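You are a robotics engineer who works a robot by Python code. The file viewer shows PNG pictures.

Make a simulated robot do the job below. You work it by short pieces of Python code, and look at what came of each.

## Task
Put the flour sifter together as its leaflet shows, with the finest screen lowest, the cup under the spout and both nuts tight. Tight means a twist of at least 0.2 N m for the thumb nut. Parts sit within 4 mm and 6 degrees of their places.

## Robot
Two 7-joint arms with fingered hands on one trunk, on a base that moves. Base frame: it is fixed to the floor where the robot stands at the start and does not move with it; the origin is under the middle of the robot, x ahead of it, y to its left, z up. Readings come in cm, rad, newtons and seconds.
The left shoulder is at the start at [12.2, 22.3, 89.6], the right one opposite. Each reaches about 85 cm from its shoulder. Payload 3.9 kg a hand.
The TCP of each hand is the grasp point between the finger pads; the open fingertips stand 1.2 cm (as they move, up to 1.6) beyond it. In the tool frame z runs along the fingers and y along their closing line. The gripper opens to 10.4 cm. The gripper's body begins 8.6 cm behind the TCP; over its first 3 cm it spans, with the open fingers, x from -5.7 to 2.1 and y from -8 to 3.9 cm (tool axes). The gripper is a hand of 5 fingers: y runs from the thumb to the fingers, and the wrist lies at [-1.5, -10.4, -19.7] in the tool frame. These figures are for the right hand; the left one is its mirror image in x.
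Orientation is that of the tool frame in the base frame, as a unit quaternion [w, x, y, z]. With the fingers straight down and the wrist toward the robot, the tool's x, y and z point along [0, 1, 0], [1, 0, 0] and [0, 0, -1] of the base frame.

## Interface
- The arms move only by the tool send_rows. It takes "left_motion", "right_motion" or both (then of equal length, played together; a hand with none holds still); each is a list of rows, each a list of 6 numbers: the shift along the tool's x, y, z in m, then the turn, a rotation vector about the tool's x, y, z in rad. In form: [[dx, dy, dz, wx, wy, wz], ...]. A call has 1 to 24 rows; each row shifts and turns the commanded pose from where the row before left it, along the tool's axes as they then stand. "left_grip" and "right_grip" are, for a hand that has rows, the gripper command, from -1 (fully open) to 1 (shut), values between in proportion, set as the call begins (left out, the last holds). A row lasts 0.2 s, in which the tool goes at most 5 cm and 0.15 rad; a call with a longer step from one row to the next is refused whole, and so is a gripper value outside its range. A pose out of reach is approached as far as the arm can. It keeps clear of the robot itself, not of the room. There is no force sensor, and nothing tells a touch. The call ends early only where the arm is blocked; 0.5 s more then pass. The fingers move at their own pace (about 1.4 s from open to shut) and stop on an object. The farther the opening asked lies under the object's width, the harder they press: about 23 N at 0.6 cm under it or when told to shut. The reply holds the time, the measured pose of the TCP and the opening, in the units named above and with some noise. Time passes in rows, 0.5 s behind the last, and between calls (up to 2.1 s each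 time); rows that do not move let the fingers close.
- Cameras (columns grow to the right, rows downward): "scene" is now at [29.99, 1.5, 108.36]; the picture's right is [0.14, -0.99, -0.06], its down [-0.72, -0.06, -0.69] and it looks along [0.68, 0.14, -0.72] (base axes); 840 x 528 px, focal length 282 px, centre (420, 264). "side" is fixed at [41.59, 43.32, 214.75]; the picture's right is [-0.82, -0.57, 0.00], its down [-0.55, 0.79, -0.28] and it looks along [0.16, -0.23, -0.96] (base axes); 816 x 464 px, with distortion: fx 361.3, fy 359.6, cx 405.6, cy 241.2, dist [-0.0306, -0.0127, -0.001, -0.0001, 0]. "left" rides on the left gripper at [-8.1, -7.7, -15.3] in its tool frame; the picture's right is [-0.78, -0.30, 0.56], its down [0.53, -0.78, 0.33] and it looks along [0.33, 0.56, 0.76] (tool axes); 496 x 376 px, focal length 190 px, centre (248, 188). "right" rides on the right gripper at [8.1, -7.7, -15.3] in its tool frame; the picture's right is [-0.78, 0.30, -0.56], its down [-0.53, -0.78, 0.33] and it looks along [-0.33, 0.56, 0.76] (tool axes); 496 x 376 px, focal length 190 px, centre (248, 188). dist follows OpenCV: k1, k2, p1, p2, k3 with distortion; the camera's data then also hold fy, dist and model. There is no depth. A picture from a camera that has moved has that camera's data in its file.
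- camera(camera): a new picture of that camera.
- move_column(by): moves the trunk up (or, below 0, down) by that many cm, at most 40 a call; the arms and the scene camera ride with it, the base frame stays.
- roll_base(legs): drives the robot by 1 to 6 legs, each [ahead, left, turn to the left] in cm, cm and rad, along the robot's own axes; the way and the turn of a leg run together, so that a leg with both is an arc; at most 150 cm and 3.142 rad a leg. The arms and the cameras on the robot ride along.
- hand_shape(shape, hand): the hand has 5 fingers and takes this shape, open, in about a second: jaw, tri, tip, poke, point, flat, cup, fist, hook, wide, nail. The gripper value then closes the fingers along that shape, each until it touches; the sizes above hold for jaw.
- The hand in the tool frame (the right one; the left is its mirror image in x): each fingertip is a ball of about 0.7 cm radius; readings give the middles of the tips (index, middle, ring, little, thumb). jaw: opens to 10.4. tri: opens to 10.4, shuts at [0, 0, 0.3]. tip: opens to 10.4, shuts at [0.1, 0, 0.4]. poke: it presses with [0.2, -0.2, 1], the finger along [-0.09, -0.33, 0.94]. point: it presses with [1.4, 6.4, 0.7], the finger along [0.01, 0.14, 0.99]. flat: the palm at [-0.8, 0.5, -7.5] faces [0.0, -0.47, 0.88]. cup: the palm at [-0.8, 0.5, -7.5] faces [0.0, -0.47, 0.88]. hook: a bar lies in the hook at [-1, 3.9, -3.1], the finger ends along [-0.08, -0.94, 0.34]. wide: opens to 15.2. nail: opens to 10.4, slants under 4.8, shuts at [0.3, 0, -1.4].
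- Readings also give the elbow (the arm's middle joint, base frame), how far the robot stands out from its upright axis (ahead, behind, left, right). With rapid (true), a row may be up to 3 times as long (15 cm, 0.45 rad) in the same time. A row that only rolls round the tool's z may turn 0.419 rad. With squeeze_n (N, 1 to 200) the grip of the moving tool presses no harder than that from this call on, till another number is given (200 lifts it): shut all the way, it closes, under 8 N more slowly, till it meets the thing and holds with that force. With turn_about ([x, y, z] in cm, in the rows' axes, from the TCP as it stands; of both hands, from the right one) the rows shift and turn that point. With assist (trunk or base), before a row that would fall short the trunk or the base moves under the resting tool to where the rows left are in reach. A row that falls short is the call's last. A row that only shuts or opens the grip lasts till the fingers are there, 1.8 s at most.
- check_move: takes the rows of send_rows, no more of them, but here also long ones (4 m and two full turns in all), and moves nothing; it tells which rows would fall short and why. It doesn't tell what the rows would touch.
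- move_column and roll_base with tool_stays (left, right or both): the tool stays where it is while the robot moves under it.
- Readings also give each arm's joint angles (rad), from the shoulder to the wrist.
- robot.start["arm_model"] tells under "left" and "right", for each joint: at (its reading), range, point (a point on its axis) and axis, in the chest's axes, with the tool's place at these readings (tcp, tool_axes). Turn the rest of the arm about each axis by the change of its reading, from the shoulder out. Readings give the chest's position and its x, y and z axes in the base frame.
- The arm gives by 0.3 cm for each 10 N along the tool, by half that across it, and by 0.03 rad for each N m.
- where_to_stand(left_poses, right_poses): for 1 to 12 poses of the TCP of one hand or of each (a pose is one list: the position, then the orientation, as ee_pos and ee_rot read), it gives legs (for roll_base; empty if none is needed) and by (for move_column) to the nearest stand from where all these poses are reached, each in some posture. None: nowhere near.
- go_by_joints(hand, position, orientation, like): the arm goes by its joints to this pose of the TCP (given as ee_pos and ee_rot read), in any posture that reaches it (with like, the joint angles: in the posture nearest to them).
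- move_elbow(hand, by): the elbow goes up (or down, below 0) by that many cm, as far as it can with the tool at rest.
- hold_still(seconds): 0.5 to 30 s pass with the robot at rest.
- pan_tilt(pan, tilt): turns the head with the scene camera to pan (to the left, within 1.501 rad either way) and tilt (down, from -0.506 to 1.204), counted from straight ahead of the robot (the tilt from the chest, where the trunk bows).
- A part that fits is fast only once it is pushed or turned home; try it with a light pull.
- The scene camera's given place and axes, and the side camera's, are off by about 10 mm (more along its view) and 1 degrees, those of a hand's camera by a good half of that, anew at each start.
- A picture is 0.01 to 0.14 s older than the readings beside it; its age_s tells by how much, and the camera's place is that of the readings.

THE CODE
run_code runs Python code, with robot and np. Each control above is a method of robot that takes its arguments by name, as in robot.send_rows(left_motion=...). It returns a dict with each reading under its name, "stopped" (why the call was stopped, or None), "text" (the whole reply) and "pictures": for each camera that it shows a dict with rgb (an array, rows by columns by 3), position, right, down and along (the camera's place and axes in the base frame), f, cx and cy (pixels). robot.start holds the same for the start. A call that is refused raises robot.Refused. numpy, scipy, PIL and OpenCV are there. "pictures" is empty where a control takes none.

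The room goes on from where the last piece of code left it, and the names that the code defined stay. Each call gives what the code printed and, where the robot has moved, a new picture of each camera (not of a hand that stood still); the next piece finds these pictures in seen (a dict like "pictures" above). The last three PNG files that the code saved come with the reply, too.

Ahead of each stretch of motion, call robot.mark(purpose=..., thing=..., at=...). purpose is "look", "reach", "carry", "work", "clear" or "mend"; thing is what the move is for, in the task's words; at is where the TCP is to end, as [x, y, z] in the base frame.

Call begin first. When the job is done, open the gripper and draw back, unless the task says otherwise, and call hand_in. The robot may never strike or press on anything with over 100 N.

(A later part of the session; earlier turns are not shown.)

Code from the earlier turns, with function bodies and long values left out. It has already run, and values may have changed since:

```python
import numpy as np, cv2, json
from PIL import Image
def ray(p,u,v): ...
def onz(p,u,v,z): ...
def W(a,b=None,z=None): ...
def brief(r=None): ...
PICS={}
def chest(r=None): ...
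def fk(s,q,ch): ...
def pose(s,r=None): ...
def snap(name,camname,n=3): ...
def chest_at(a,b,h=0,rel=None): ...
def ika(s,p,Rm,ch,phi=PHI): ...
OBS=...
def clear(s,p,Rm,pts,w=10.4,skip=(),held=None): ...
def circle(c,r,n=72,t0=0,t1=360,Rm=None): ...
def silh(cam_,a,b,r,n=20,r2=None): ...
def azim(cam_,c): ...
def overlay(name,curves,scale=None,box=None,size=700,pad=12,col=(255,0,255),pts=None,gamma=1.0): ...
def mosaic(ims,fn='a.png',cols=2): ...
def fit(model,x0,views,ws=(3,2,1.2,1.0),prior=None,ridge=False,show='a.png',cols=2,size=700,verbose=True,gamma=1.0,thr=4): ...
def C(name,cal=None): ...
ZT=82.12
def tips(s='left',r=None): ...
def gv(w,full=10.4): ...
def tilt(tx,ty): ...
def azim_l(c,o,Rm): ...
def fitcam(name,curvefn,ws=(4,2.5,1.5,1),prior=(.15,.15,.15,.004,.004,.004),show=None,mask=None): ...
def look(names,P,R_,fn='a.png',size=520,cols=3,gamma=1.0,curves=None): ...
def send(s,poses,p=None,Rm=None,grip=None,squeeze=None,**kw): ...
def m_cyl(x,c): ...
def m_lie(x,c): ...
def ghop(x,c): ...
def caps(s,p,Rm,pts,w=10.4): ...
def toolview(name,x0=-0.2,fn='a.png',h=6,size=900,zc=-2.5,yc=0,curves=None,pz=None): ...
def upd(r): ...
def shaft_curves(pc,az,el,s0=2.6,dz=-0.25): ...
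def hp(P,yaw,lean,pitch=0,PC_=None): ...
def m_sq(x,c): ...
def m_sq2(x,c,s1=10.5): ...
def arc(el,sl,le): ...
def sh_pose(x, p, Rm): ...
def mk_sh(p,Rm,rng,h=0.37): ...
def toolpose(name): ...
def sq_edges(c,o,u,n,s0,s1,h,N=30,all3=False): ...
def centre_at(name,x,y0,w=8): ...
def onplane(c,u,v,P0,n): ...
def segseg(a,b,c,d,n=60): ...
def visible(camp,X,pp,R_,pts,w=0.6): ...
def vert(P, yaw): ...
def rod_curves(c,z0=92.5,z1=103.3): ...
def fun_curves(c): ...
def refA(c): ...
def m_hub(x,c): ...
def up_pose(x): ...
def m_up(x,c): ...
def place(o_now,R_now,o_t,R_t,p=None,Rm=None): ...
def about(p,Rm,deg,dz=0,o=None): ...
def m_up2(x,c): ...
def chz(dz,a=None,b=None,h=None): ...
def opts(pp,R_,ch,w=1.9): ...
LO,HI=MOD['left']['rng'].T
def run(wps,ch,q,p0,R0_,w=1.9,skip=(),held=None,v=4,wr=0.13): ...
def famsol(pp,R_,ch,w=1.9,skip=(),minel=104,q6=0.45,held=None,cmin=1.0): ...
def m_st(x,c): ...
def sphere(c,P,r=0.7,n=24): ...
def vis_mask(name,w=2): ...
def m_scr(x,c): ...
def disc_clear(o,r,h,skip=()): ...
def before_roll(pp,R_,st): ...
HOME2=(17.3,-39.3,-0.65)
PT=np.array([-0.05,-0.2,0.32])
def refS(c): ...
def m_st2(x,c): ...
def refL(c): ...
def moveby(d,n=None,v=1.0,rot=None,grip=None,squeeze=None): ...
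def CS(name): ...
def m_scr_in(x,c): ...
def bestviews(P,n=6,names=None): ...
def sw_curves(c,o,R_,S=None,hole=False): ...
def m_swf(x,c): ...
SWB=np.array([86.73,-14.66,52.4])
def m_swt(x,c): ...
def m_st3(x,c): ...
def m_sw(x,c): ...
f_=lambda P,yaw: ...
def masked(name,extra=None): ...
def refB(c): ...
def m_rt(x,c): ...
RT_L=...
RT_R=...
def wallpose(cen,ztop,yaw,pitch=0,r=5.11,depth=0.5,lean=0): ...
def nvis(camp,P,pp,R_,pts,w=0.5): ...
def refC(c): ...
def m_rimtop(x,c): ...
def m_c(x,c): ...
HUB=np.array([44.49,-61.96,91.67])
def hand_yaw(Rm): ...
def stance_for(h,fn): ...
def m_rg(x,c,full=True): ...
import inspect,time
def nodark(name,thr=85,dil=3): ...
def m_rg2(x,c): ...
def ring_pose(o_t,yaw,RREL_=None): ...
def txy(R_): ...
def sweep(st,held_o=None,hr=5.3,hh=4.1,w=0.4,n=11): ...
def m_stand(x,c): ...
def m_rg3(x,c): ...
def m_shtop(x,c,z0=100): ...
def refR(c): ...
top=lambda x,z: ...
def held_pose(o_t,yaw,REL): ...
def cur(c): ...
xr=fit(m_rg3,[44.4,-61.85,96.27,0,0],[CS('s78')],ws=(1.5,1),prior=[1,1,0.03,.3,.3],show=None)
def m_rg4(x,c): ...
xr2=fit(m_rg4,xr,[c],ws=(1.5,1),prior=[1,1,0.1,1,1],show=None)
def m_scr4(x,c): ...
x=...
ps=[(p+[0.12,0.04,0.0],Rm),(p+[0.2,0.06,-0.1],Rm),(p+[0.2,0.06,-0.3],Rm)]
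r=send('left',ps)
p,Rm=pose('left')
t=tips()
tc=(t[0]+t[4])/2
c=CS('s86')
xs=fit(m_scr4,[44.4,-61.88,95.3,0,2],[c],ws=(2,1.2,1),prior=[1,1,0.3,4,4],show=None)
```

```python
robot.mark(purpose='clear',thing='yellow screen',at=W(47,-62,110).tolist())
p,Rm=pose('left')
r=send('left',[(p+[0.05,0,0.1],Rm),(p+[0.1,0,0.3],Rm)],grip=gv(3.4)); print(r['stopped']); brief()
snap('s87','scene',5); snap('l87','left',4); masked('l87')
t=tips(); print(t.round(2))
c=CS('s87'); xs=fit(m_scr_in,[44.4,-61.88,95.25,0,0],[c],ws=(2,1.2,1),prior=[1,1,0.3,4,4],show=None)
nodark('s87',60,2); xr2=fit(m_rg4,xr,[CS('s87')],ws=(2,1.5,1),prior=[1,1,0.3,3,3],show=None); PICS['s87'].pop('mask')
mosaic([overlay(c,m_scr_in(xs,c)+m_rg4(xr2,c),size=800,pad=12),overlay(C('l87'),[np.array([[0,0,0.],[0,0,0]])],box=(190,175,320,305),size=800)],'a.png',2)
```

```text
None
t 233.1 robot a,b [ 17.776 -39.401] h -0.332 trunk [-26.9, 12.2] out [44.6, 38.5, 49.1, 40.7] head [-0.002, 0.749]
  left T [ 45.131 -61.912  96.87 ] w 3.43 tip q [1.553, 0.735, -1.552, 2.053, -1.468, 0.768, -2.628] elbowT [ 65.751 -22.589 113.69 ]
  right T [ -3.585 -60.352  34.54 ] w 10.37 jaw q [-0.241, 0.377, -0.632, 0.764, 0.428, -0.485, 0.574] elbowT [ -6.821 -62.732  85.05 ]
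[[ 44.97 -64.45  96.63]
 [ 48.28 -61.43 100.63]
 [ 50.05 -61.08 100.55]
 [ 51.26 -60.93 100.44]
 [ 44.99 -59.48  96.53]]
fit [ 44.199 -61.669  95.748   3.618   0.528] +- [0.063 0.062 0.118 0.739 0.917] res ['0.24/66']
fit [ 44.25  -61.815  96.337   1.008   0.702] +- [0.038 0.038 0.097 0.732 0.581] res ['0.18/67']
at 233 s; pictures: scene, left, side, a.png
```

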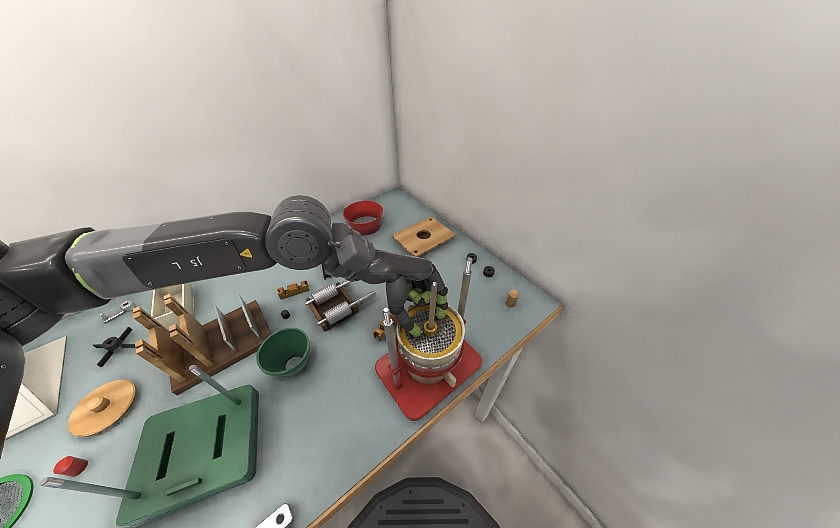

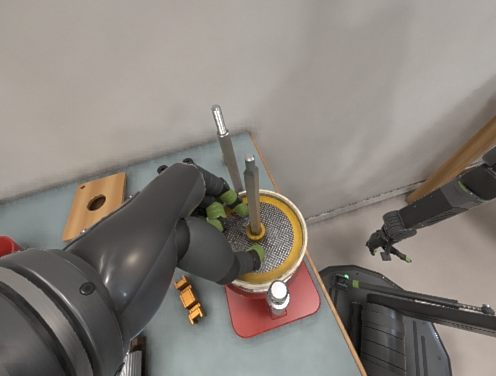

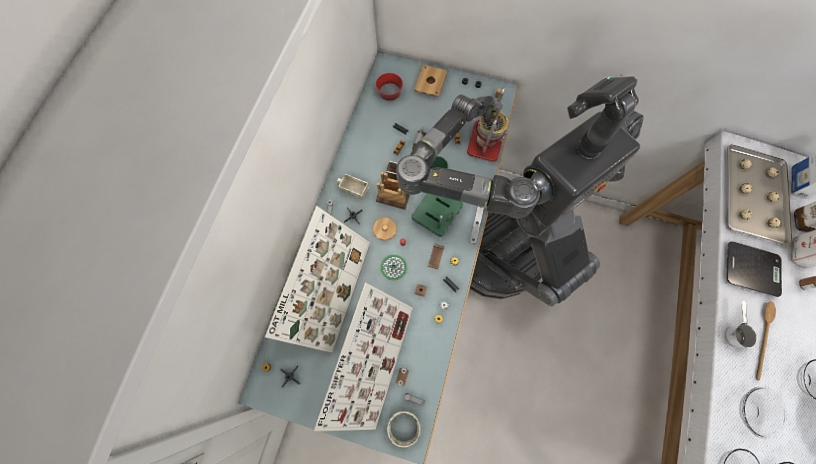

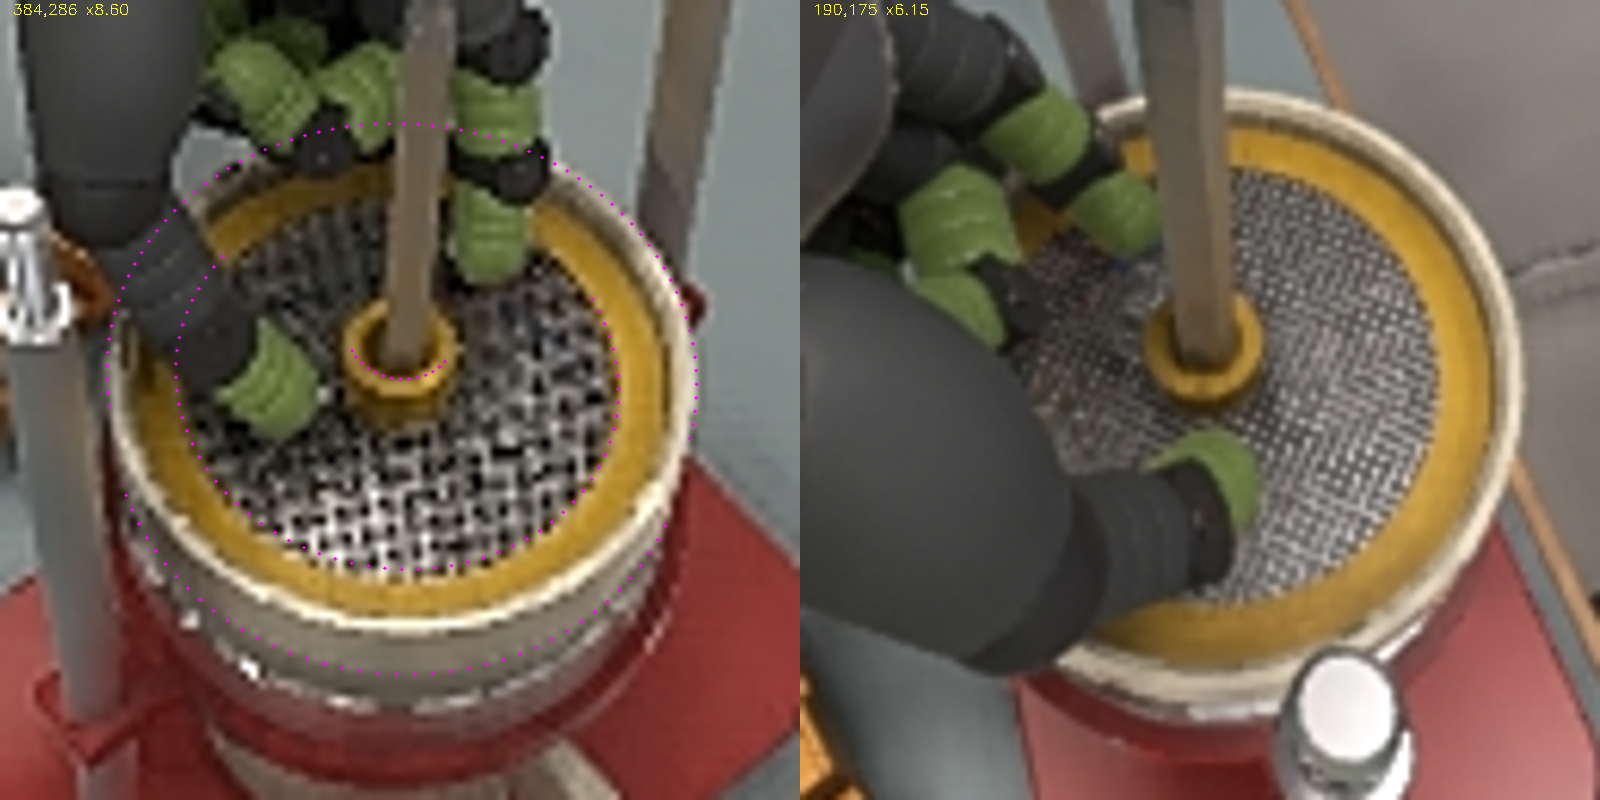

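```python
print(SWB)
t0=time.time()
res=[]
for yaw in (97.4,7.4,-82.6):
    pp,R_=hp([SWB[0],SWB[1],83.68],yaw,29,0,PT)
    for h in (-0.65,-0.3,0,0.3,0.6,0.9):
        for b in (-46,-38,-30,-22,-14,-6,2):
            ch=chest_at(17.5,b,h)
            s=famsol(pp,R_,ch,w=3.9,cmin=0.3,minel=103)
            if s: res.append((s[0],yaw,b,h,s))
res.sort(key=lambda x:-x[0])
for x in res[:30]: print(x[1:])
print(time.time()-t0,len(res))
```

```text
[ 86.73 -14.66  52.4 ]
3.917248010635376 0
at 233 s; pictures: none, as the robot has not moved
```

```python
print(chest())
for yaw in (97.4,7.4,-82.6,-172.6):
  pp,R_=hp([SWB[0],SWB[1],83.68],yaw,29,0,PT)
  for dz in (0,-10,-20):
    best=[]
    for h in (-0.9,-0.6,-0.3,0,0.3,0.6):
        for b in (-46,-38,-30,-22,-14,-6,2):
            ch=chz(dz,17.5,b,h); Q,el,mg=ika('left',pp,R_,ch)
            if len(Q): i=mg.argmax(); best.append((round(mg[i],2),b,h,Q[i].round(2).tolist(),el[i].round(0).tolist(),clear('left',pp,R_,fk('left',Q[i],ch)[2],3.9)[0]))
    best.sort(reverse=True); print(yaw,dz,len(best),best[:1])
```

```text
(array([ 16.283, -38.315, 115.36 ]), array([[ 0.793,  0.608,  0.044],
       [-0.607,  0.794, -0.034],
       [-0.055,  0.   ,  0.998]]))
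97.4 0 21 [(np.float64(0.71), -46, -0.9, [0.25, 1.86, -1.04, 1.73, -2.14, 1.19, -0.0], [61.0, -13.0, 123.0], (np.float64(-1.8133641698382184), 'wrist', 'rack'))]
97.4 -10 21 [(np.float64(0.68), -46, -0.9, [1.89, 0.28, 1.88, 1.82, -1.74, -0.35, 0.75], [63.0, -50.0, 113.0], (np.float64(-1.8626250758141698), 'wrist', 'rack'))]
97.4 -20 21 [(np.float64(0.69), -46, -0.9, [1.33, 0.3, 1.23, 1.82, -1.39, -1.25, 0.75], [64.0, -50.0, 87.0], (np.float64(-6.016294577938342), 'upper', 'rollers'))]
7.4 0 27 [(np.float64(1.22), -38, -0.3, [0.74, 1.0, -0.66, 1.29, 1.19, -0.76, 0.66], [46.0, 5.0, 102.0], (np.float64(-1.6206717730687332), 'wrist', 'leafB'))]
7.4 -10 29 [(np.float64(1.22), -46, -0.3, [1.18, 1.26, -1.1, 1.25, 1.62, -0.79, 0.48], [45.0, 1.0, 101.0], (np.float64(-1.620791766889568), 'wrist', 'leafB'))]
7.4 -20 29 [(np.float64(1.06), -30, -0.3, [1.69, 1.08, -1.49, 1.46, 1.38, -0.94, 1.04], [51.0, 12.0, 96.0], (np.float64(-1.6210623053666922), 'wrist', 'leafB'))]
-82.6 0 3 [(np.float64(0.48), -14, -0.9, [1.11, 1.07, -1.15, 0.51, 2.27, -1.52, -1.09], [68.0, 4.0, 107.0], (np.float64(-5.751205187328613), 'fore', 'leafB'))]
-82.6 -10 5 [(np.float64(0.58), -6, -0.9, [1.68, 1.03, -1.96, 0.64, -0.47, 1.43, 2.21], [69.0, 9.0, 105.0], (np.float64(-5.698028642389703), 'fore', 'leafB'))]
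-82.6 -20 5 [(np.float64(0.45), -6, -0.9, [1.92, 1.02, -2.01, 0.63, -0.53, 1.56, 2.34], [69.0, 9.0, 100.0], (np.float64(-5.932692608958194), 'fore', 'leafB'))]
-172.6 0 0 []
-172.6 -10 2 [(np.float64(0.04), -38, -0.9, [1.79, 0.8, 2.48, 0.45, 0.12, 1.96, 0.13], [69.0, -28.0, 107.0], (np.float64(-1.421649169705594), 'fore', 'wallB'))]
-172.6 -20 0 []
at 233 s; pictures: none, as the robot has not moved
```

```python
ob=[OBS[k][0] for k in ('leafB','rack','tray','leafA')]
def edge_pts(P,st=3): return P[::st]
c=CS('s72'); c2=CS('s78')
cv_=[OBS['rack'][0],OBS['leafB'][0][::2],OBS['tray'][0][::2]]
mosaic([overlay(c,cv_,box=(520,120,780,380),size=950),overlay(c2,cv_,box=(0,240,290,500),size=950)],'a.png',2)
print(OBS['leafB'][0].min(0),OBS['leafB'][0].max(0),OBS['leafA'][0].min(0),OBS['leafA'][0].max(0))
print(OBS['rack'][0].min(0),OBS['rack'][0].max(0))
print('fridge',onz(c,152,288,0),onz(c,40,360,0),onz(c,168,215,0),onz(c,290,262,0))
Image.fromarray(PICS['s72']['rgb']).resize((1680,1056),Image.BICUBIC).save('b.png')
```

```text
[77.923 -5.373 83.778] [ 92.519  35.969 108.703] [55.486 13.64  83.657] [ 70.695  55.174 108.557]
[ 68. -41.  84.] [ 80.5 -22.5  94.7]
fridge [ 51.901 209.204   0.   ] [ -1.695 213.256   0.   ] [107.075 276.915   0.   ] [104.677 145.757   0.   ]
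at 233 s; pictures: a.png, b.png
```

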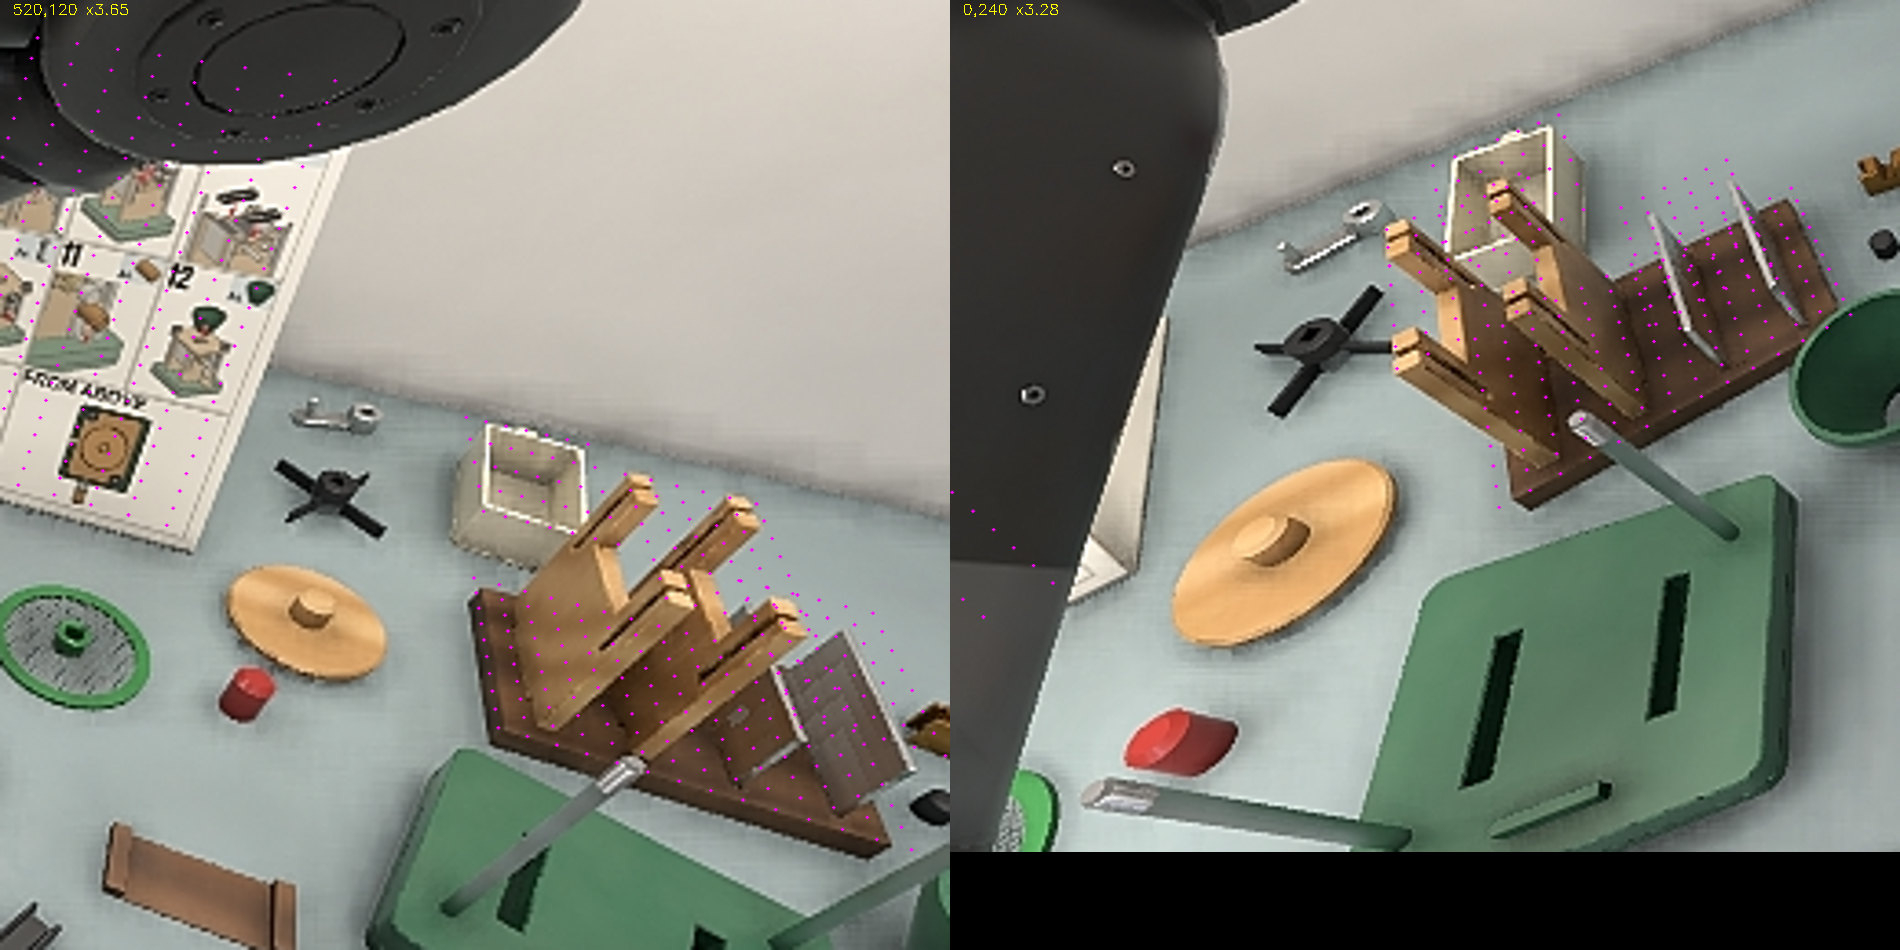

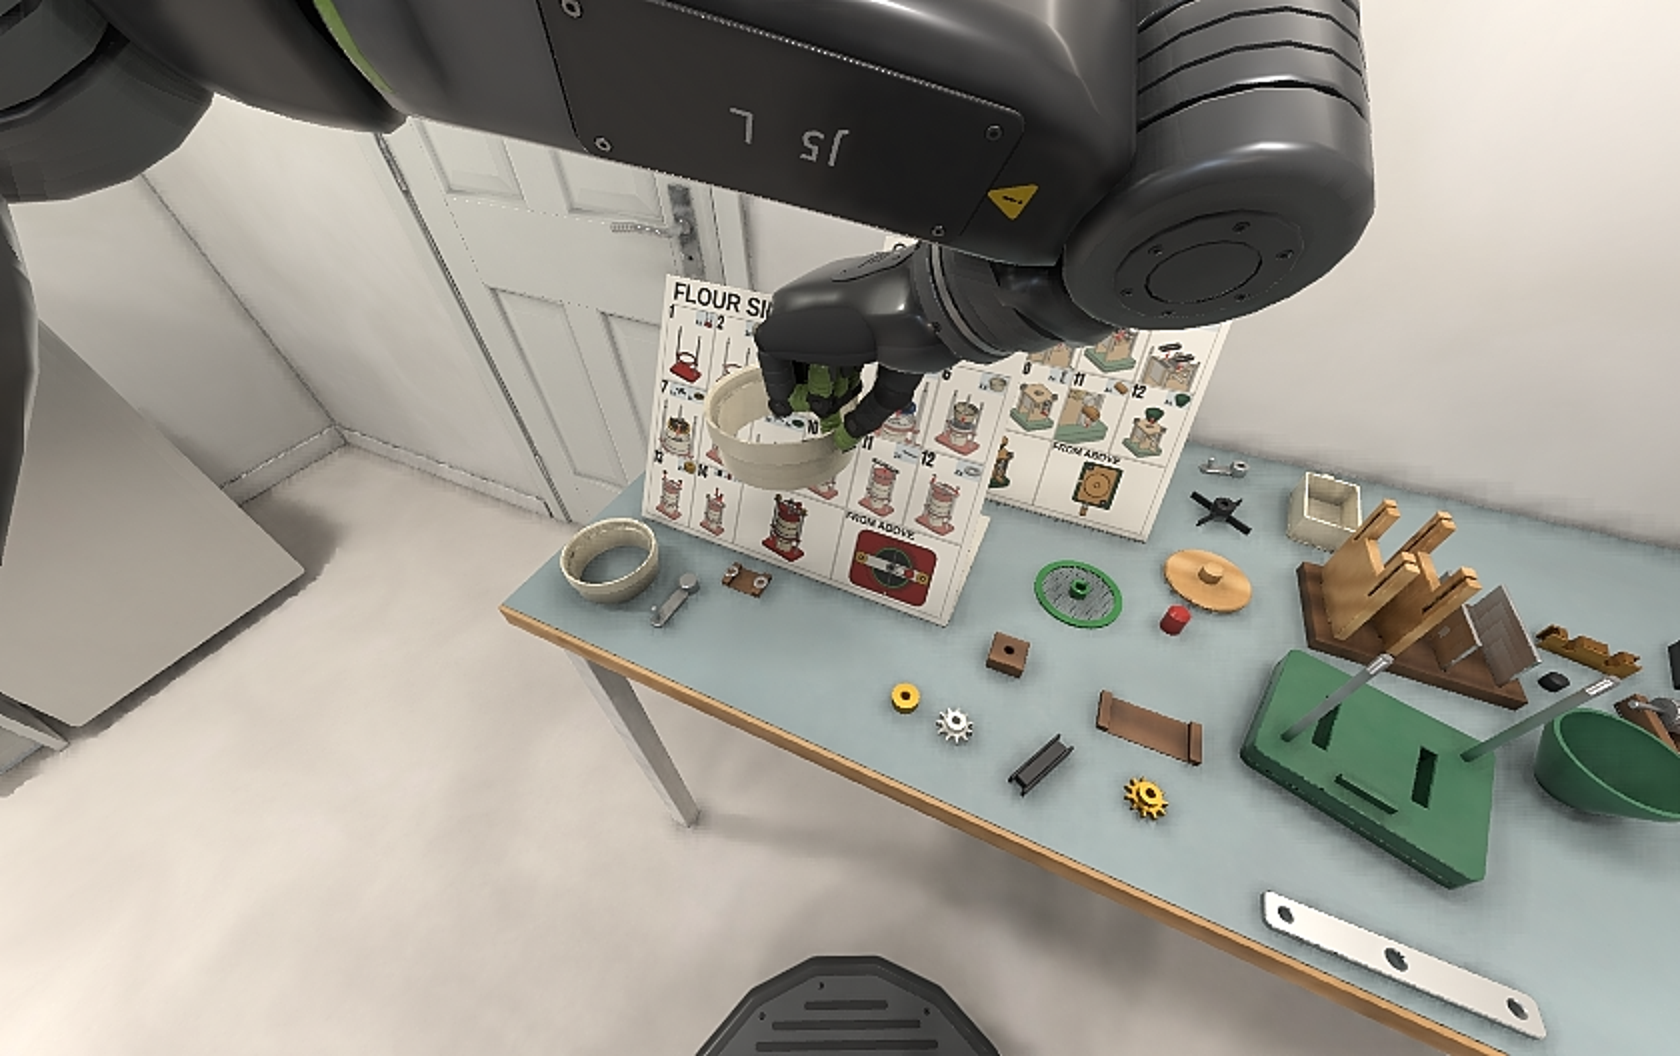

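```python
def z1(x,y): return (520+x/3.654,120+y/3.654)
def z2(x,y): return ((x-950)/3.276,240+y/3.276)
def tri2(obs):
    A=np.zeros((3,3));b=np.zeros(3); rs=[]
    for c_,(u,v) in obs:
        o,d=ray(c_,u,v); d=d/np.linalg.norm(d); M=np.eye(3)-np.outer(d,d); A+=M; b+=M@o; rs.append((o,M))
    X=np.linalg.solve(A,b); return X,[round(float(np.linalg.norm(M@(X-o))),2) for o,M in rs]
for nm,a_,b_ in [('P1',(640,485),(1398,238)),('P2',(740,505),(1500,195)),('P3',(675,585),(1407,350)),('P4',(785,612),(1520,298)),('trayFL',(484,503),(1447,260)),('trayBL',(488,426),(1455,158)),('trayBR',(585,450),(1552,128)),('swB',(336,481),(1315,331)),('crankhub',(367,412),(1363,212)),('crankpin',(313,400),(1283,246)),('knob',(254,683),(1160,735)),('disc',(312,602),(1262,528))]:
    print(nm,*tri2([(c,z1(*a_)),(c2,z2(*b_))]))
print('leafB corner',onz(c,*z1(193,550),ZT),onz(c2,*z2(1137,572),ZT), onz(c2,*z2(1168,320),ZT))
```

```text
P1 [ 78.504 -24.939  94.782] [0.08, 0.08]
P2 [ 78.603 -29.457  94.789] [0.17, 0.17]
P3 [ 70.387 -24.935  94.821] [0.1, 0.1]
P4 [ 70.475 -29.48   94.732] [0.14, 0.14]
trayFL [ 85.908 -22.609  86.016] [0.0, 0.0]
trayBL [ 95.263 -23.822  86.063] [0.1, 0.1]
trayBR [ 94.365 -29.476  86.213] [0.08, 0.08]
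swB [ 87.443 -14.698  83.824] [0.03, 0.03]
crankhub [ 97.231 -17.17   83.577] [0.03, 0.03]
crankpin [ 96.408 -13.183  84.087] [0.03, 0.03]
knob [65.345 -9.523 84.561] [0.06, 0.06]
disc [ 73.998 -12.829  84.306] [0.17, 0.17]
leafB corner [78.076 -6.284 82.12 ] [77.586 -6.093 82.12 ] [96.448 -6.136 82.12 ]
at 233 s; pictures: none, as the robot has not moved
```

```python
pl=[]
for b in (-24.93,-29.47):
    for a in (70.2,71,78,78.7):
        for z in np.arange(84,94.3,0.8).tolist()+[94.2]: pl.append([a,b,z])
    for a in np.arange(71,78,1.):
        for z in (86,88,90,91): pl.append([a,b,z])
old=OBS['rack'][0]; OBS['rackold']=None; del OBS['rackold']
OBS['rack']=(np.array(pl),0.8); OBS['rack2']=(old[(old[:,1]<-31.5)&(old[:,2]<92)|(old[:,2]<84.5)],0.3)
tri_side=[[a,-5.7,z] for z in np.arange(82.5,109,1.2) for a in np.arange(77.8+(z-82.1)*14.8/27,96.6-(z-82.1)*3.8/27,1.2)]
OBS['leafBs']=(np.array(tri_side),0.5)
OBS['wdisc']=(np.vstack([circle([74,-12.8,83],5,24),[[74,-12.8,84]]]),0.5)
def mincl(pp,R_,ch,w,minel=100,fam=True):
    Q,el,mg=ika('left',pp,R_,ch)
    if not len(Q): return None
    ok=np.where((Q[:,5]>0.35)&(Q[:,4]<0.3)&(Q[:,6]<1.5)&(el[:,2]>minel)&(Q[:,2]<0)&(mg>0.1))[0] if fam else np.where(mg>0.15)[0]
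    best=None
    for i in ok[np.argsort(-mg[ok])][:24:3]:
        cl=clear('left',pp,R_,fk('left',Q[i],ch)[2],w)[0]; sc=min(cl[0],3)+3*min(mg[i],0.5)
        if best is None or sc>best[0]: best=(round(float(sc),2),round(float(mg[i]),2),Q[i].round(2).tolist(),el[i].round(0).tolist(),'%.1f %s-%s'%cl)
    return best
t0=time.time()
for lean in (29,24):
  for yaw in (60,70,80,90,100,115):
    pp,R_=hp([86.85,-14.68,83.68],yaw,lean,0,PT); res=[]
    for h in (-0.6,-0.3,0,0.3,0.6):
        for b in (-46,-38,-30,-22,-14):
            s=mincl(pp,R_,chest_at(17.5,b,h),3.9)
            if s: res.append((s,b,h))
    res.sort(reverse=True); print(lean,yaw,res[:1])
print(time.time()-t0)
```

```text
29 60 [((2.3, 0.55, [1.55, 0.35, -1.95, 1.19, -2.31, 1.32, -0.51], [59.0, 6.0, 112.0], '0.8 palmL-leafBs'), -14, -0.3)]
29 70 [((3.22, 0.58, [1.56, 0.22, -1.99, 1.02, -2.26, 1.19, -0.62], [52.0, -2.0, 112.0], '1.7 fore-rack'), -30, 0)]
29 80 [((2.17, 0.6, [1.55, 0.32, -1.97, 1.01, -2.25, 1.24, -0.59], [51.0, -7.0, 112.0], '0.7 wrist-rack'), -38, 0)]
29 90 [((0.65, 0.63, [1.51, 0.23, -1.93, 0.86, -2.22, 1.35, -0.53], [51.0, -10.0, 111.0], '-0.9 wrist-rack'), -38, 0)]
29 100 [((-0.35, 0.5, [1.5, 0.1, -1.98, 0.63, -2.1, 1.41, -0.5], [52.0, -14.0, 110.0], '-1.9 wrist-rack'), -38, 0)]
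29 115 [((0.04, 0.45, [1.58, 0.67, -2.04, 1.0, -2.02, 1.55, -0.21], [57.0, -15.0, 113.0], '-1.3 wrist-rack'), -46, -0.3)]
24 60 [((2.54, 0.6, [1.54, 0.27, -1.92, 1.03, -2.26, 1.13, -0.87], [51.0, -1.0, 112.0], '1.0 palmL-leafBs'), -30, 0)]
24 70 [((3.58, 0.6, [1.54, 0.52, -1.9, 1.04, -2.26, 1.08, -0.92], [49.0, -9.0, 112.0], '2.1 palmL-leafBs'), -46, 0)]
24 80 [((2.26, 0.52, [1.58, 0.26, -2.04, 0.91, -2.1, 1.23, -0.7], [51.0, -9.0, 113.0], '0.8 wrist-rack'), -38, 0)]
24 90 [((1.13, 0.56, [1.54, 0.17, -2.01, 0.74, -2.06, 1.34, -0.65], [52.0, -12.0, 112.0], '-0.4 wrist-rack'), -38, 0)]
24 100 [((0.64, 0.56, [1.49, 0.23, -1.9, 0.59, -2.11, 1.37, -0.7], [51.0, -18.0, 110.0], '-0.9 wrist-rack'), -46, 0)]
24 115 [((1.29, 0.45, [1.58, 0.65, -2.05, 0.92, -1.94, 1.55, -0.33], [57.0, -16.0, 113.0], '-0.1 wrist-rack'), -46, -0.3)]
10.269441604614258
at 233 s; pictures: none, as the robot has not moved
```

```python
print(LO,HI)
for Y in (-112,-104):
  for st in [HOME2,(17.3,-39.3,-0.85),(17.3,-39.3,-1.0),(17.3,-44,-0.85),(17.3,-44,-1.0),(17.3,-34,-0.85),(17.3,-34,-1.0),(17.3,-47,-0.65),(17.3,-47,-0.85)]:
    out=[]
    for z in (109.8,97.3):
        pp,R_=hp([HUB[0],HUB[1],z],Y,25,0,PT); ch=chest_at(*st)
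        s=famsol(pp,R_,ch,w=2.4,skip=('shaft',),cmin=-3); out.append(s and (s[0],s[1].tolist(),s[2].tolist(),s[3]))
    print(Y,st,out)
pp,R_=hp([HUB[0],HUB[1],97.3],-112,25,0,PT); q=famsol(pp,R_,chest_at(17.3,-39.3,-0.85),w=2.4,skip=('shaft',),cmin=-3)
if q: print([('%.1f %s-%s'%k) for k in clear('left',pp,R_,fk('left',q[1],chest_at(17.3,-39.3,-0.85))[2],2.4)[:8]])
```

```text
[-1.152 -0.401 -2.566  0.035 -2.862 -2.007 -3.002] [2.967 2.566 2.566 2.513 2.862 2.007 3.002]
-112 (17.3, -39.3, -0.65) [(0.1, [1.25, 0.24, -0.63, 1.75, -1.48, 1.75, -2.9], [61.0, -36.0, 105.0], '0.7 upper-grodR'), None]
-112 (17.3, -39.3, -0.85) [(0.22, [1.21, 0.5, -0.57, 1.92, -1.42, 1.7, -2.78], [65.0, -37.0, 105.0], '1.8 upper-grodR'), (0.01, [1.18, 0.77, -1.03, 2.0, -1.41, 1.23, -2.99], [67.0, -29.0, 106.0], '1.4 palmI-rodR')]
-112 (17.3, -39.3, -1.0) [(0.31, [1.15, 0.69, -0.49, 2.05, -1.37, 1.67, -2.7], [67.0, -38.0, 105.0], '2.7 upper-grodR'), (0.08, [1.0, 0.94, -0.82, 2.13, -1.45, 1.25, -2.92], [68.0, -30.0, 104.0], '1.4 palmI-rodR')]
-112 (17.3, -44, -0.85) [(0.27, [1.17, 0.62, -0.51, 2.06, -1.32, 1.69, -2.73], [66.0, -38.0, 105.0], '2.3 upper-grodR'), (0.01, [1.12, 0.91, -0.97, 2.14, -1.37, 1.21, -2.99], [67.0, -29.0, 106.0], '1.4 palmI-rodR')]
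-112 (17.3, -44, -1.0) [(0.33, [1.09, 0.81, -0.39, 2.18, -1.27, 1.66, -2.66], [68.0, -39.0, 105.0], '3.5 upper-grodR'), (0.07, [0.86, 1.07, -0.68, 2.27, -1.4, 1.24, -2.93], [68.0, -30.0, 105.0], '1.4 palmI-rodR')]
-112 (17.3, -34, -0.85) [(0.16, [1.22, 0.31, -0.55, 1.75, -1.57, 1.77, -2.85], [62.0, -37.0, 104.0], '0.6 upper-grodR'), None]
-112 (17.3, -34, -1.0) [(0.25, [1.17, 0.51, -0.49, 1.88, -1.51, 1.74, -2.75], [64.0, -38.0, 104.0], '1.3 upper-grodR'), (0.06, [1.11, 0.8, -0.91, 1.96, -1.48, 1.26, -2.94], [68.0, -30.0, 104.0], '1.4 palmI-rodR')]
-112 (17.3, -47, -0.65) [(0.18, [1.21, 0.45, -0.58, 1.98, -1.32, 1.73, -2.82], [63.0, -37.0, 105.0], '1.3 upper-grodR'), None]
-112 (17.3, -47, -0.85) [(0.29, [1.14, 0.7, -0.46, 2.14, -1.25, 1.68, -2.72], [66.0, -38.0, 105.0], '2.8 upper-grodR'), None]
-104 (17.3, -39.3, -0.65) [(0.24, [1.24, 0.27, -0.63, 1.83, -1.54, 1.72, -2.77], [61.0, -35.0, 105.0], '0.1 upper-grodR'), (0.07, [1.21, 0.54, -1.06, 1.9, -1.51, 1.25, -2.93], [63.0, -27.0, 104.0], '1.8 palmI-rodR')]
-104 (17.3, -39.3, -0.85) [(0.36, [1.24, 0.59, -0.63, 2.0, -1.44, 1.6, -2.65], [66.0, -35.0, 106.0], '2.5 upper-grodR'), (0.18, [1.16, 0.81, -1.01, 2.08, -1.51, 1.18, -2.82], [67.0, -27.0, 105.0], '1.8 palmI-rodR')]
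-104 (17.3, -39.3, -1.0) [(0.39, [1.18, 0.78, -0.54, 2.12, -1.4, 1.57, -2.57], [68.0, -36.0, 106.0], '3.4 upper-grodR'), (0.25, [0.96, 0.97, -0.78, 2.2, -1.55, 1.21, -2.75], [68.0, -29.0, 104.0], '1.8 palmI-rodR')]
-104 (17.3, -44, -0.85) [(0.38, [1.2, 0.71, -0.57, 2.13, -1.35, 1.59, -2.61], [67.0, -35.0, 106.0], '2.9 upper-grodR'), (0.17, [1.09, 0.95, -0.94, 2.22, -1.47, 1.17, -2.83], [67.0, -27.0, 106.0], '1.8 palmI-rodR')]
-104 (17.3, -44, -1.0) [(0.27, [1.06, 0.83, -0.35, 2.25, -1.33, 1.64, -2.52], [68.0, -38.0, 105.0], '3.1 upper-grodR'), (0.18, [0.79, 1.1, -0.62, 2.34, -1.5, 1.2, -2.77], [68.0, -28.0, 104.0], '1.8 palmI-rodR')]
-104 (17.3, -34, -0.85) [(0.3, [1.24, 0.4, -0.61, 1.83, -1.59, 1.68, -2.71], [63.0, -35.0, 105.0], '1.0 upper-grodR'), (0.16, [1.21, 0.66, -1.05, 1.91, -1.55, 1.19, -2.84], [66.0, -27.0, 105.0], '1.8 palmI-rodR')]
-104 (17.3, -34, -1.0) [(0.38, [1.24, 0.65, -0.62, 1.96, -1.5, 1.58, -2.62], [67.0, -35.0, 107.0], '3.1 upper-grodR'), (0.24, [1.07, 0.83, -0.89, 2.04, -1.59, 1.22, -2.77], [68.0, -28.0, 104.0], '1.8 palmI-rodR')]
-104 (17.3, -47, -0.65) [(0.31, [1.19, 0.48, -0.56, 2.05, -1.38, 1.7, -2.7], [63.0, -36.0, 104.0], '0.7 upper-grodR'), (0.07, [1.15, 0.78, -1.01, 2.13, -1.43, 1.23, -2.93], [63.0, -27.0, 105.0], '1.8 palmI-rodR')]
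-104 (17.3, -47, -0.85) [(0.31, [1.12, 0.73, -0.43, 2.21, -1.32, 1.66, -2.58], [66.0, -37.0, 105.0], '2.3 upper-grodR'), (0.15, [1.02, 1.05, -0.88, 2.29, -1.43, 1.16, -2.85], [66.0, -27.0, 106.0], '1.8 palmI-rodR')]
['0.1 thumb-shaft', '0.6 index-shaft', '1.0 palmI-shaft', '1.4 palmI-rodR', '1.4 ring-shaft', '1.9 palmM-rodR', '2.1 index-rodR', '2.2 little-rodR']
at 233 s; pictures: none, as the robot has not moved
```

```python
def refT(c):
    return m_rg3(np.array([44.33,-61.85,96.29,0,0]),c)[:1]+[circle(RT_L[:3],0.36,24),circle(np.r_[RT_L[:2],104.0],0.59,24,azim(c,RT_L[:3])-90,azim(c,RT_L[:3])+90)]+silh(c,np.r_[RT_R[:2],103.5],np.r_[RT_R[:2],97],0.59,14)+silh(c,RT_R[:3]-[0,0,.2],RT_R[:3]-[0,0,2],0.38,8)
cl=fitcam('l87',refT,ws=(6,4,2.5,1.5,1),prior=(.3,.3,.2,.006,.006,.006))
mosaic([overlay(cl,refT(cl),size=700)],'c.png',1)
x=fit(lambda x,c:m_shtop(x,c,98),[44.45,-61.96,1,-1,-40],[CS('s87'),cl],ws=(3,2,1.2,1),prior=[.2,.2,2,2,10],show='a.png',size=700); print(top(x,107.3))
look(['l77','l76','s78'],[44.5,-61.95,94.4],1.6,fn='b.png',size=600,gamma=0.6)
```

```text
l87 dcam [-0.016 -0.085  0.165] [ 0.289 -0.063  0.031] res 0.13 122
fit [ 44.405 -61.802   1.332  -0.877 -43.748] +- [0.024 0.042 0.2   0.135 1.437] res ['0.27/119', '0.40/43']
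[ 44.165 -62.165 107.294]
at 233 s; pictures: c.png, a.png, b.png
```

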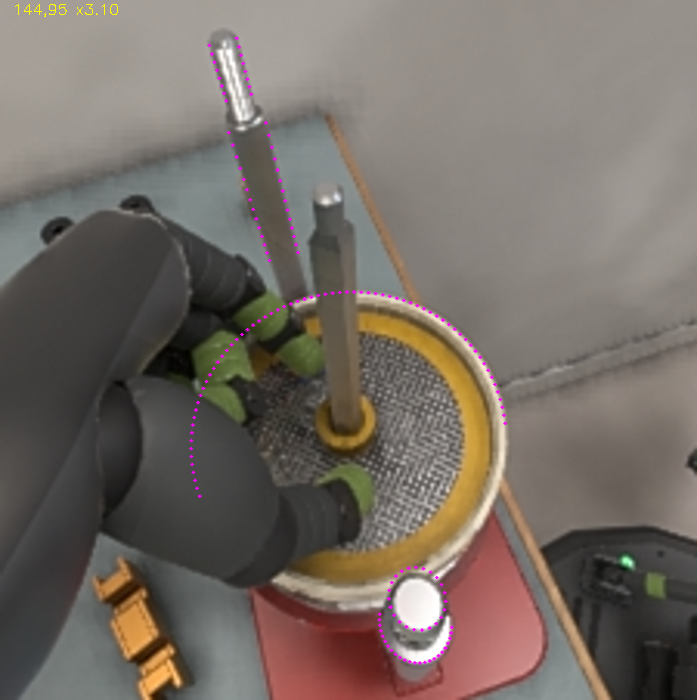

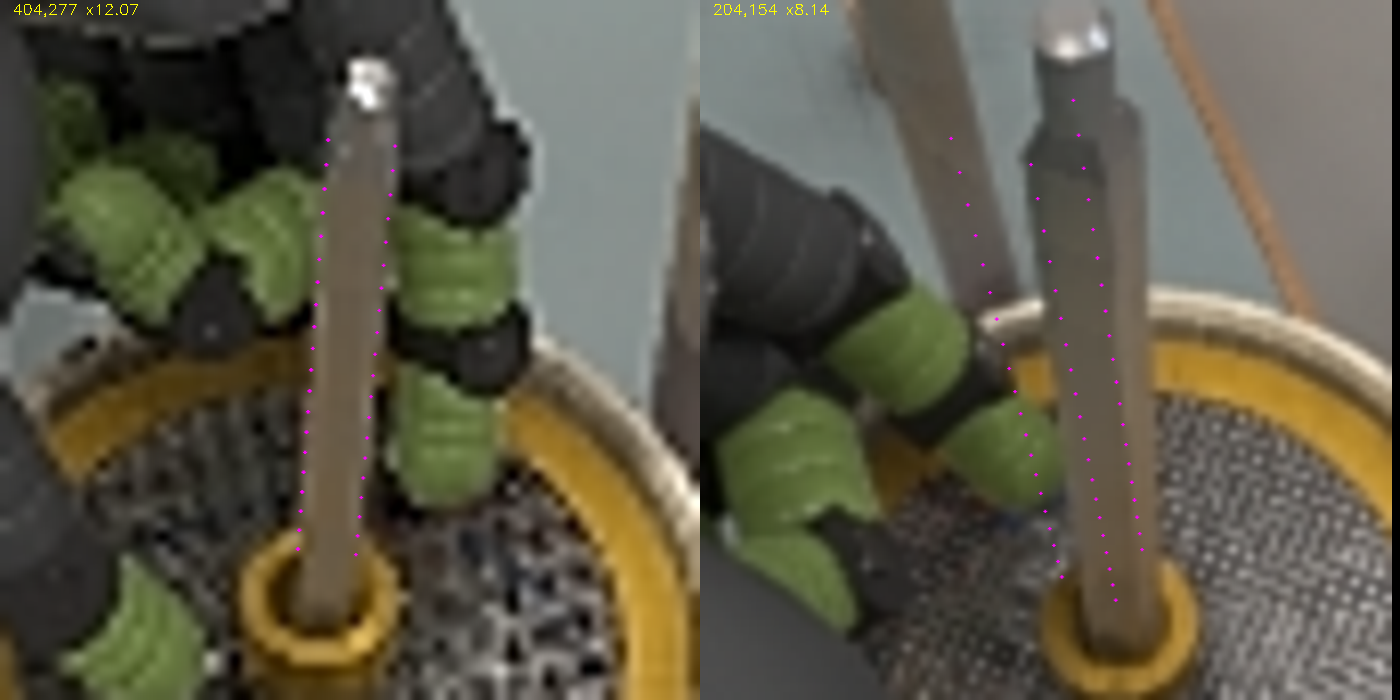

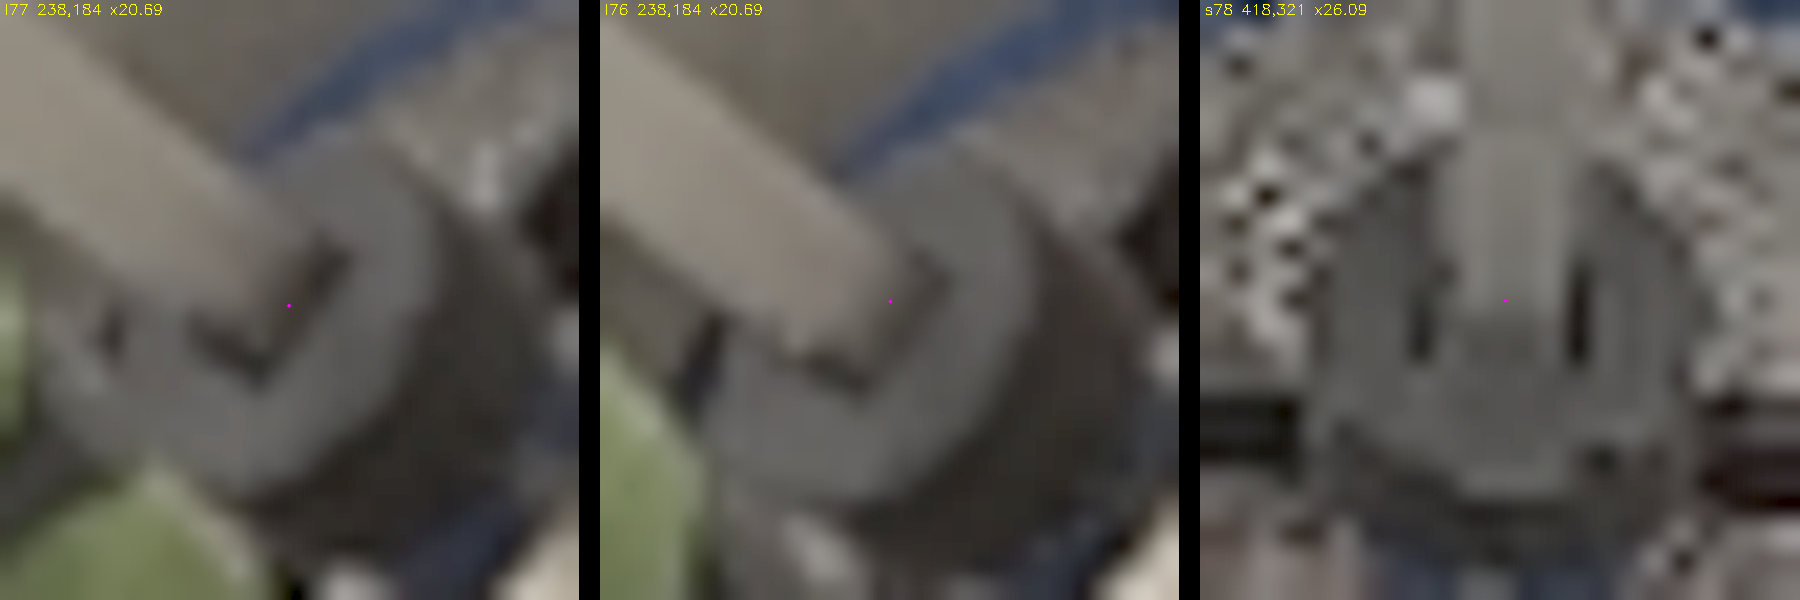

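```python
x=fit(lambda x,c:m_shtop(x,c,98),[44.4,-61.8,0.3,-2.2,-44],[CS('s87'),cl],ws=(3,2,1.2,1),prior=[.2,.2,2,2,10],show='c.png',size=600); print(top(x,107.3))
snap('d88','side',8)
cd=C('d88')
look(['d88'],[91,46,83],11,fn='a.png',size=800)
print(bestviews([89,47.5,83]))
```

```text
fit [ 44.412 -61.813  -0.547  -2.708 -39.943] +- [0.013 0.028 0.15  0.066 0.472] res ['0.23/119', '0.15/98']
[ 43.674 -61.664 107.282]
[(np.float64(5.181038779292663), 'sc0b'), (np.float64(5.181038779292663), 'sc0'), (np.float64(4.831810297297077), 'L2b'), (np.float64(4.831810297297077), 'L2'), (np.float64(4.7091382369344394), 'l71'), (np.float64(4.644899495915181), 's3')]
at 233 s; pictures: c.png, a.png
```

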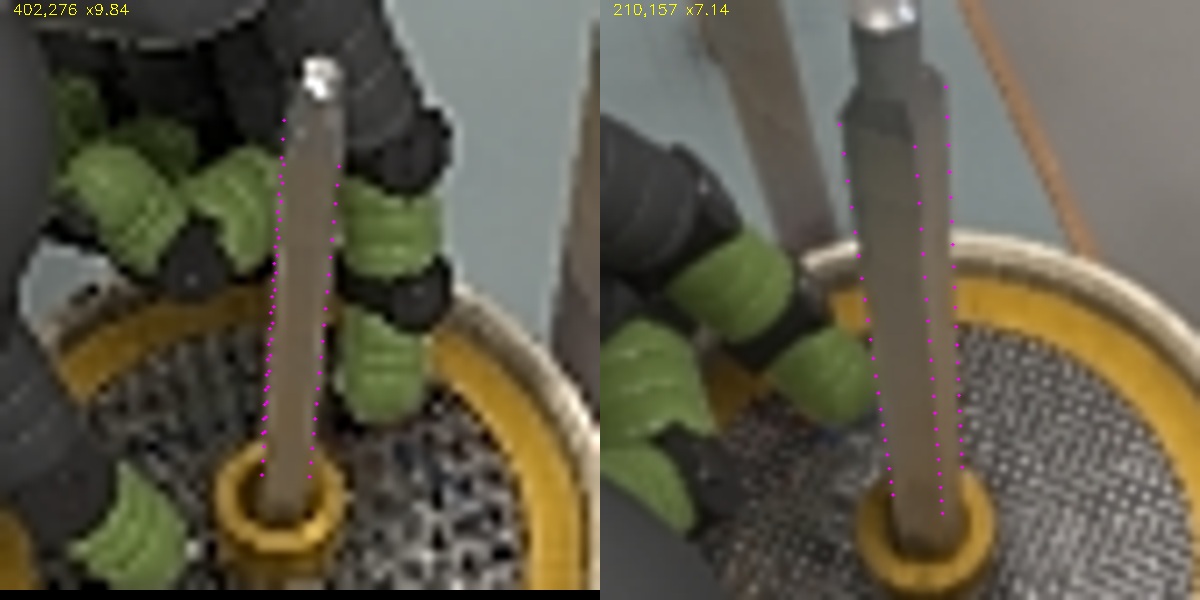

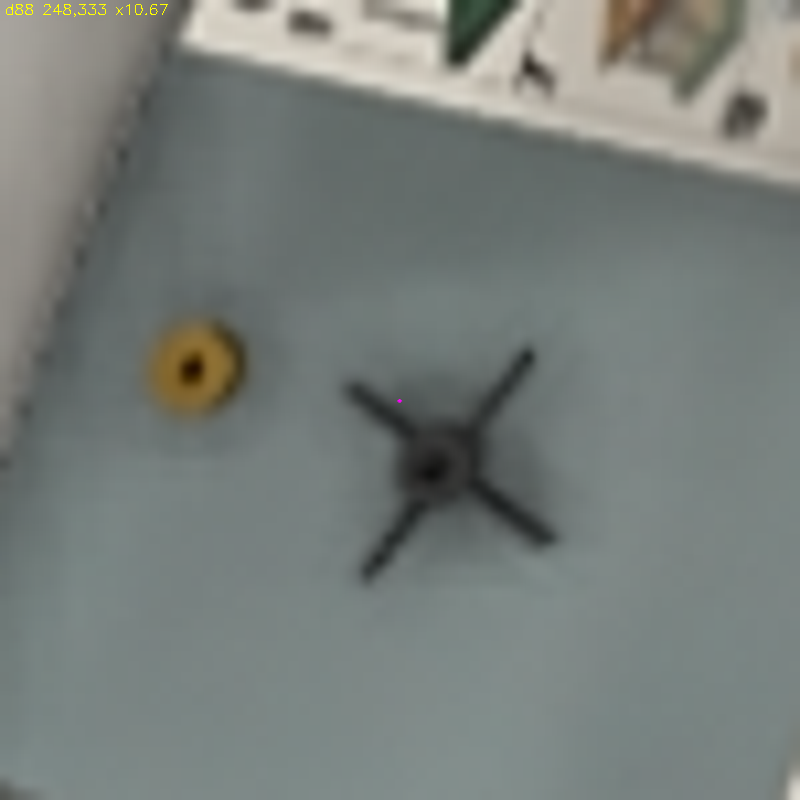

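```python
z8=lambda x,y:(248+x/10.67,333+y/10.67)
E=[onz(cd,*z8(*k),ZT+0.6) for k in ((347,383),(532,350),(553,545),(365,580))]; print(np.round(E,2)); E=np.array(E)
SWC=np.r_[E.mean(0)[:2],np.degrees(np.arctan2(*(E[0]-E[2])[1::-1]))]; print(SWC,np.degrees(np.arctan2(*(E[3]-E[1])[1::-1])))
NUT2=onz(cd,*z8(192,370),ZT+1.0); print(NUT2)
old=OBS['leafA'][0]
OBS['leafAs']=(np.array([[a,b,z] for b in (13,55.6) for z in np.arange(82.5,109,1.2) for a in np.arange(55.3+(z-82.1)*15.2/27,74.3-(z-82.1)*3.8/27,1.2)]+[[74.3-(z-82.1)*3.8/27,b,z] for b in np.arange(14,56,1.5) for z in np.arange(83,109,1.5)]),0.5)
OBS['leafBl']=(np.array([[a,36.4,z] for z in np.arange(82.5,109,1.2) for a in np.arange(77.8+(z-82.1)*14.8/27,96.6-(z-82.1)*3.8/27,1.2)]),0.5)
t0=time.time()
for yaw in (-65,-50,-35,-20,-5,10):
    pp,R_=hp([SWC[0],SWC[1],83.68],yaw,25,0,PT); res=[]
    for (a,b) in ((17.5,45),(17.5,70),(25,90),(35,98),(45,98),(55,96),(60,90)):
      for h in (-1.5,-1.2,-0.9,-0.6,-0.3,0):
            s=mincl(pp,R_,chest_at(a,b,h),3.9)
            if s: res.append((s,a,b,h))
    res.sort(reverse=True); print(yaw,res[:2])
print(time.time()-t0)
```

```text
[[92.93 46.01 82.72]
 [87.53 43.33 82.72]
 [84.77 48.75 82.72]
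 [90.17 51.48 82.72]]
[ 88.848  47.392 -18.526] 72.00620801479398
[97.782 47.036 83.12 ]
-65 [((3.93, 0.48, [1.02, 0.71, -0.96, 1.28, -2.02, 0.84, -2.52], [93.0, 91.0, 101.0], '2.5 upper-wallB'), 45, 98, -1.2), ((3.81, 0.27, [1.35, -0.13, -1.56, 0.81, -1.71, 0.66, -2.63], [91.0, 91.0, 106.0], '3.3 fore-wallB'), 55, 96, -0.6)]
-50 [((4.5, 0.91, [1.34, 1.31, -1.65, 1.42, -1.94, 0.48, -2.01], [89.0, 90.0, 112.0], '4.8 palmL-wallB'), 35, 98, -1.5), ((4.5, 0.74, [1.45, 0.8, -1.75, 1.09, -1.7, 0.5, -2.26], [86.0, 90.0, 111.0], '4.8 palmL-wallB'), 35, 98, -1.2)]
-35 [((4.5, 0.95, [1.35, 1.03, -1.6, 1.18, -1.92, 0.55, -2.04], [78.0, 89.0, 110.0], '5.0 palmL-table'), 25, 90, -1.2), ((4.5, 0.84, [0.83, 1.51, -1.17, 1.45, -2.02, 0.48, -1.85], [80.0, 89.0, 113.0], '5.0 palmL-table'), 25, 90, -1.5)]
-20 [((4.5, 0.88, [1.33, 1.04, -1.56, 1.26, -1.98, 0.57, -2.0], [68.0, 86.0, 110.0], '5.0 palmL-table'), 17.5, 70, -0.9), ((4.5, 0.81, [1.44, 0.48, -1.71, 0.85, -2.03, 0.64, -1.77], [72.0, 87.0, 109.0], '5.0 palmL-table'), 25, 90, -0.9)]
-5 [((3.8, 0.55, [1.47, 0.15, -1.8, 0.77, -2.25, 0.92, -1.2], [76.0, 87.0, 110.0], '2.3 fore-leafAs'), 35, 98, -0.9), ((3.79, 0.52, [1.53, 0.12, -1.91, 1.06, -2.3, 1.1, -0.89], [85.0, 86.0, 111.0], '2.3 fore-leafAs'), 45, 98, -0.9)]
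10 [((0.95, 0.58, [1.6, 0.44, -1.99, 1.33, -2.25, 1.38, -0.49], [89.0, 80.0, 113.0], '-0.5 fore-leafAs'), 45, 98, -1.2), ((0.95, 0.57, [1.59, 0.54, -1.99, 1.16, -2.24, 1.19, -0.69], [81.0, 83.0, 113.0], '-0.5 fore-leafAs'), 35, 98, -1.2)]
8.659344911575317
at 233 s; pictures: none, as the robot has not moved
```

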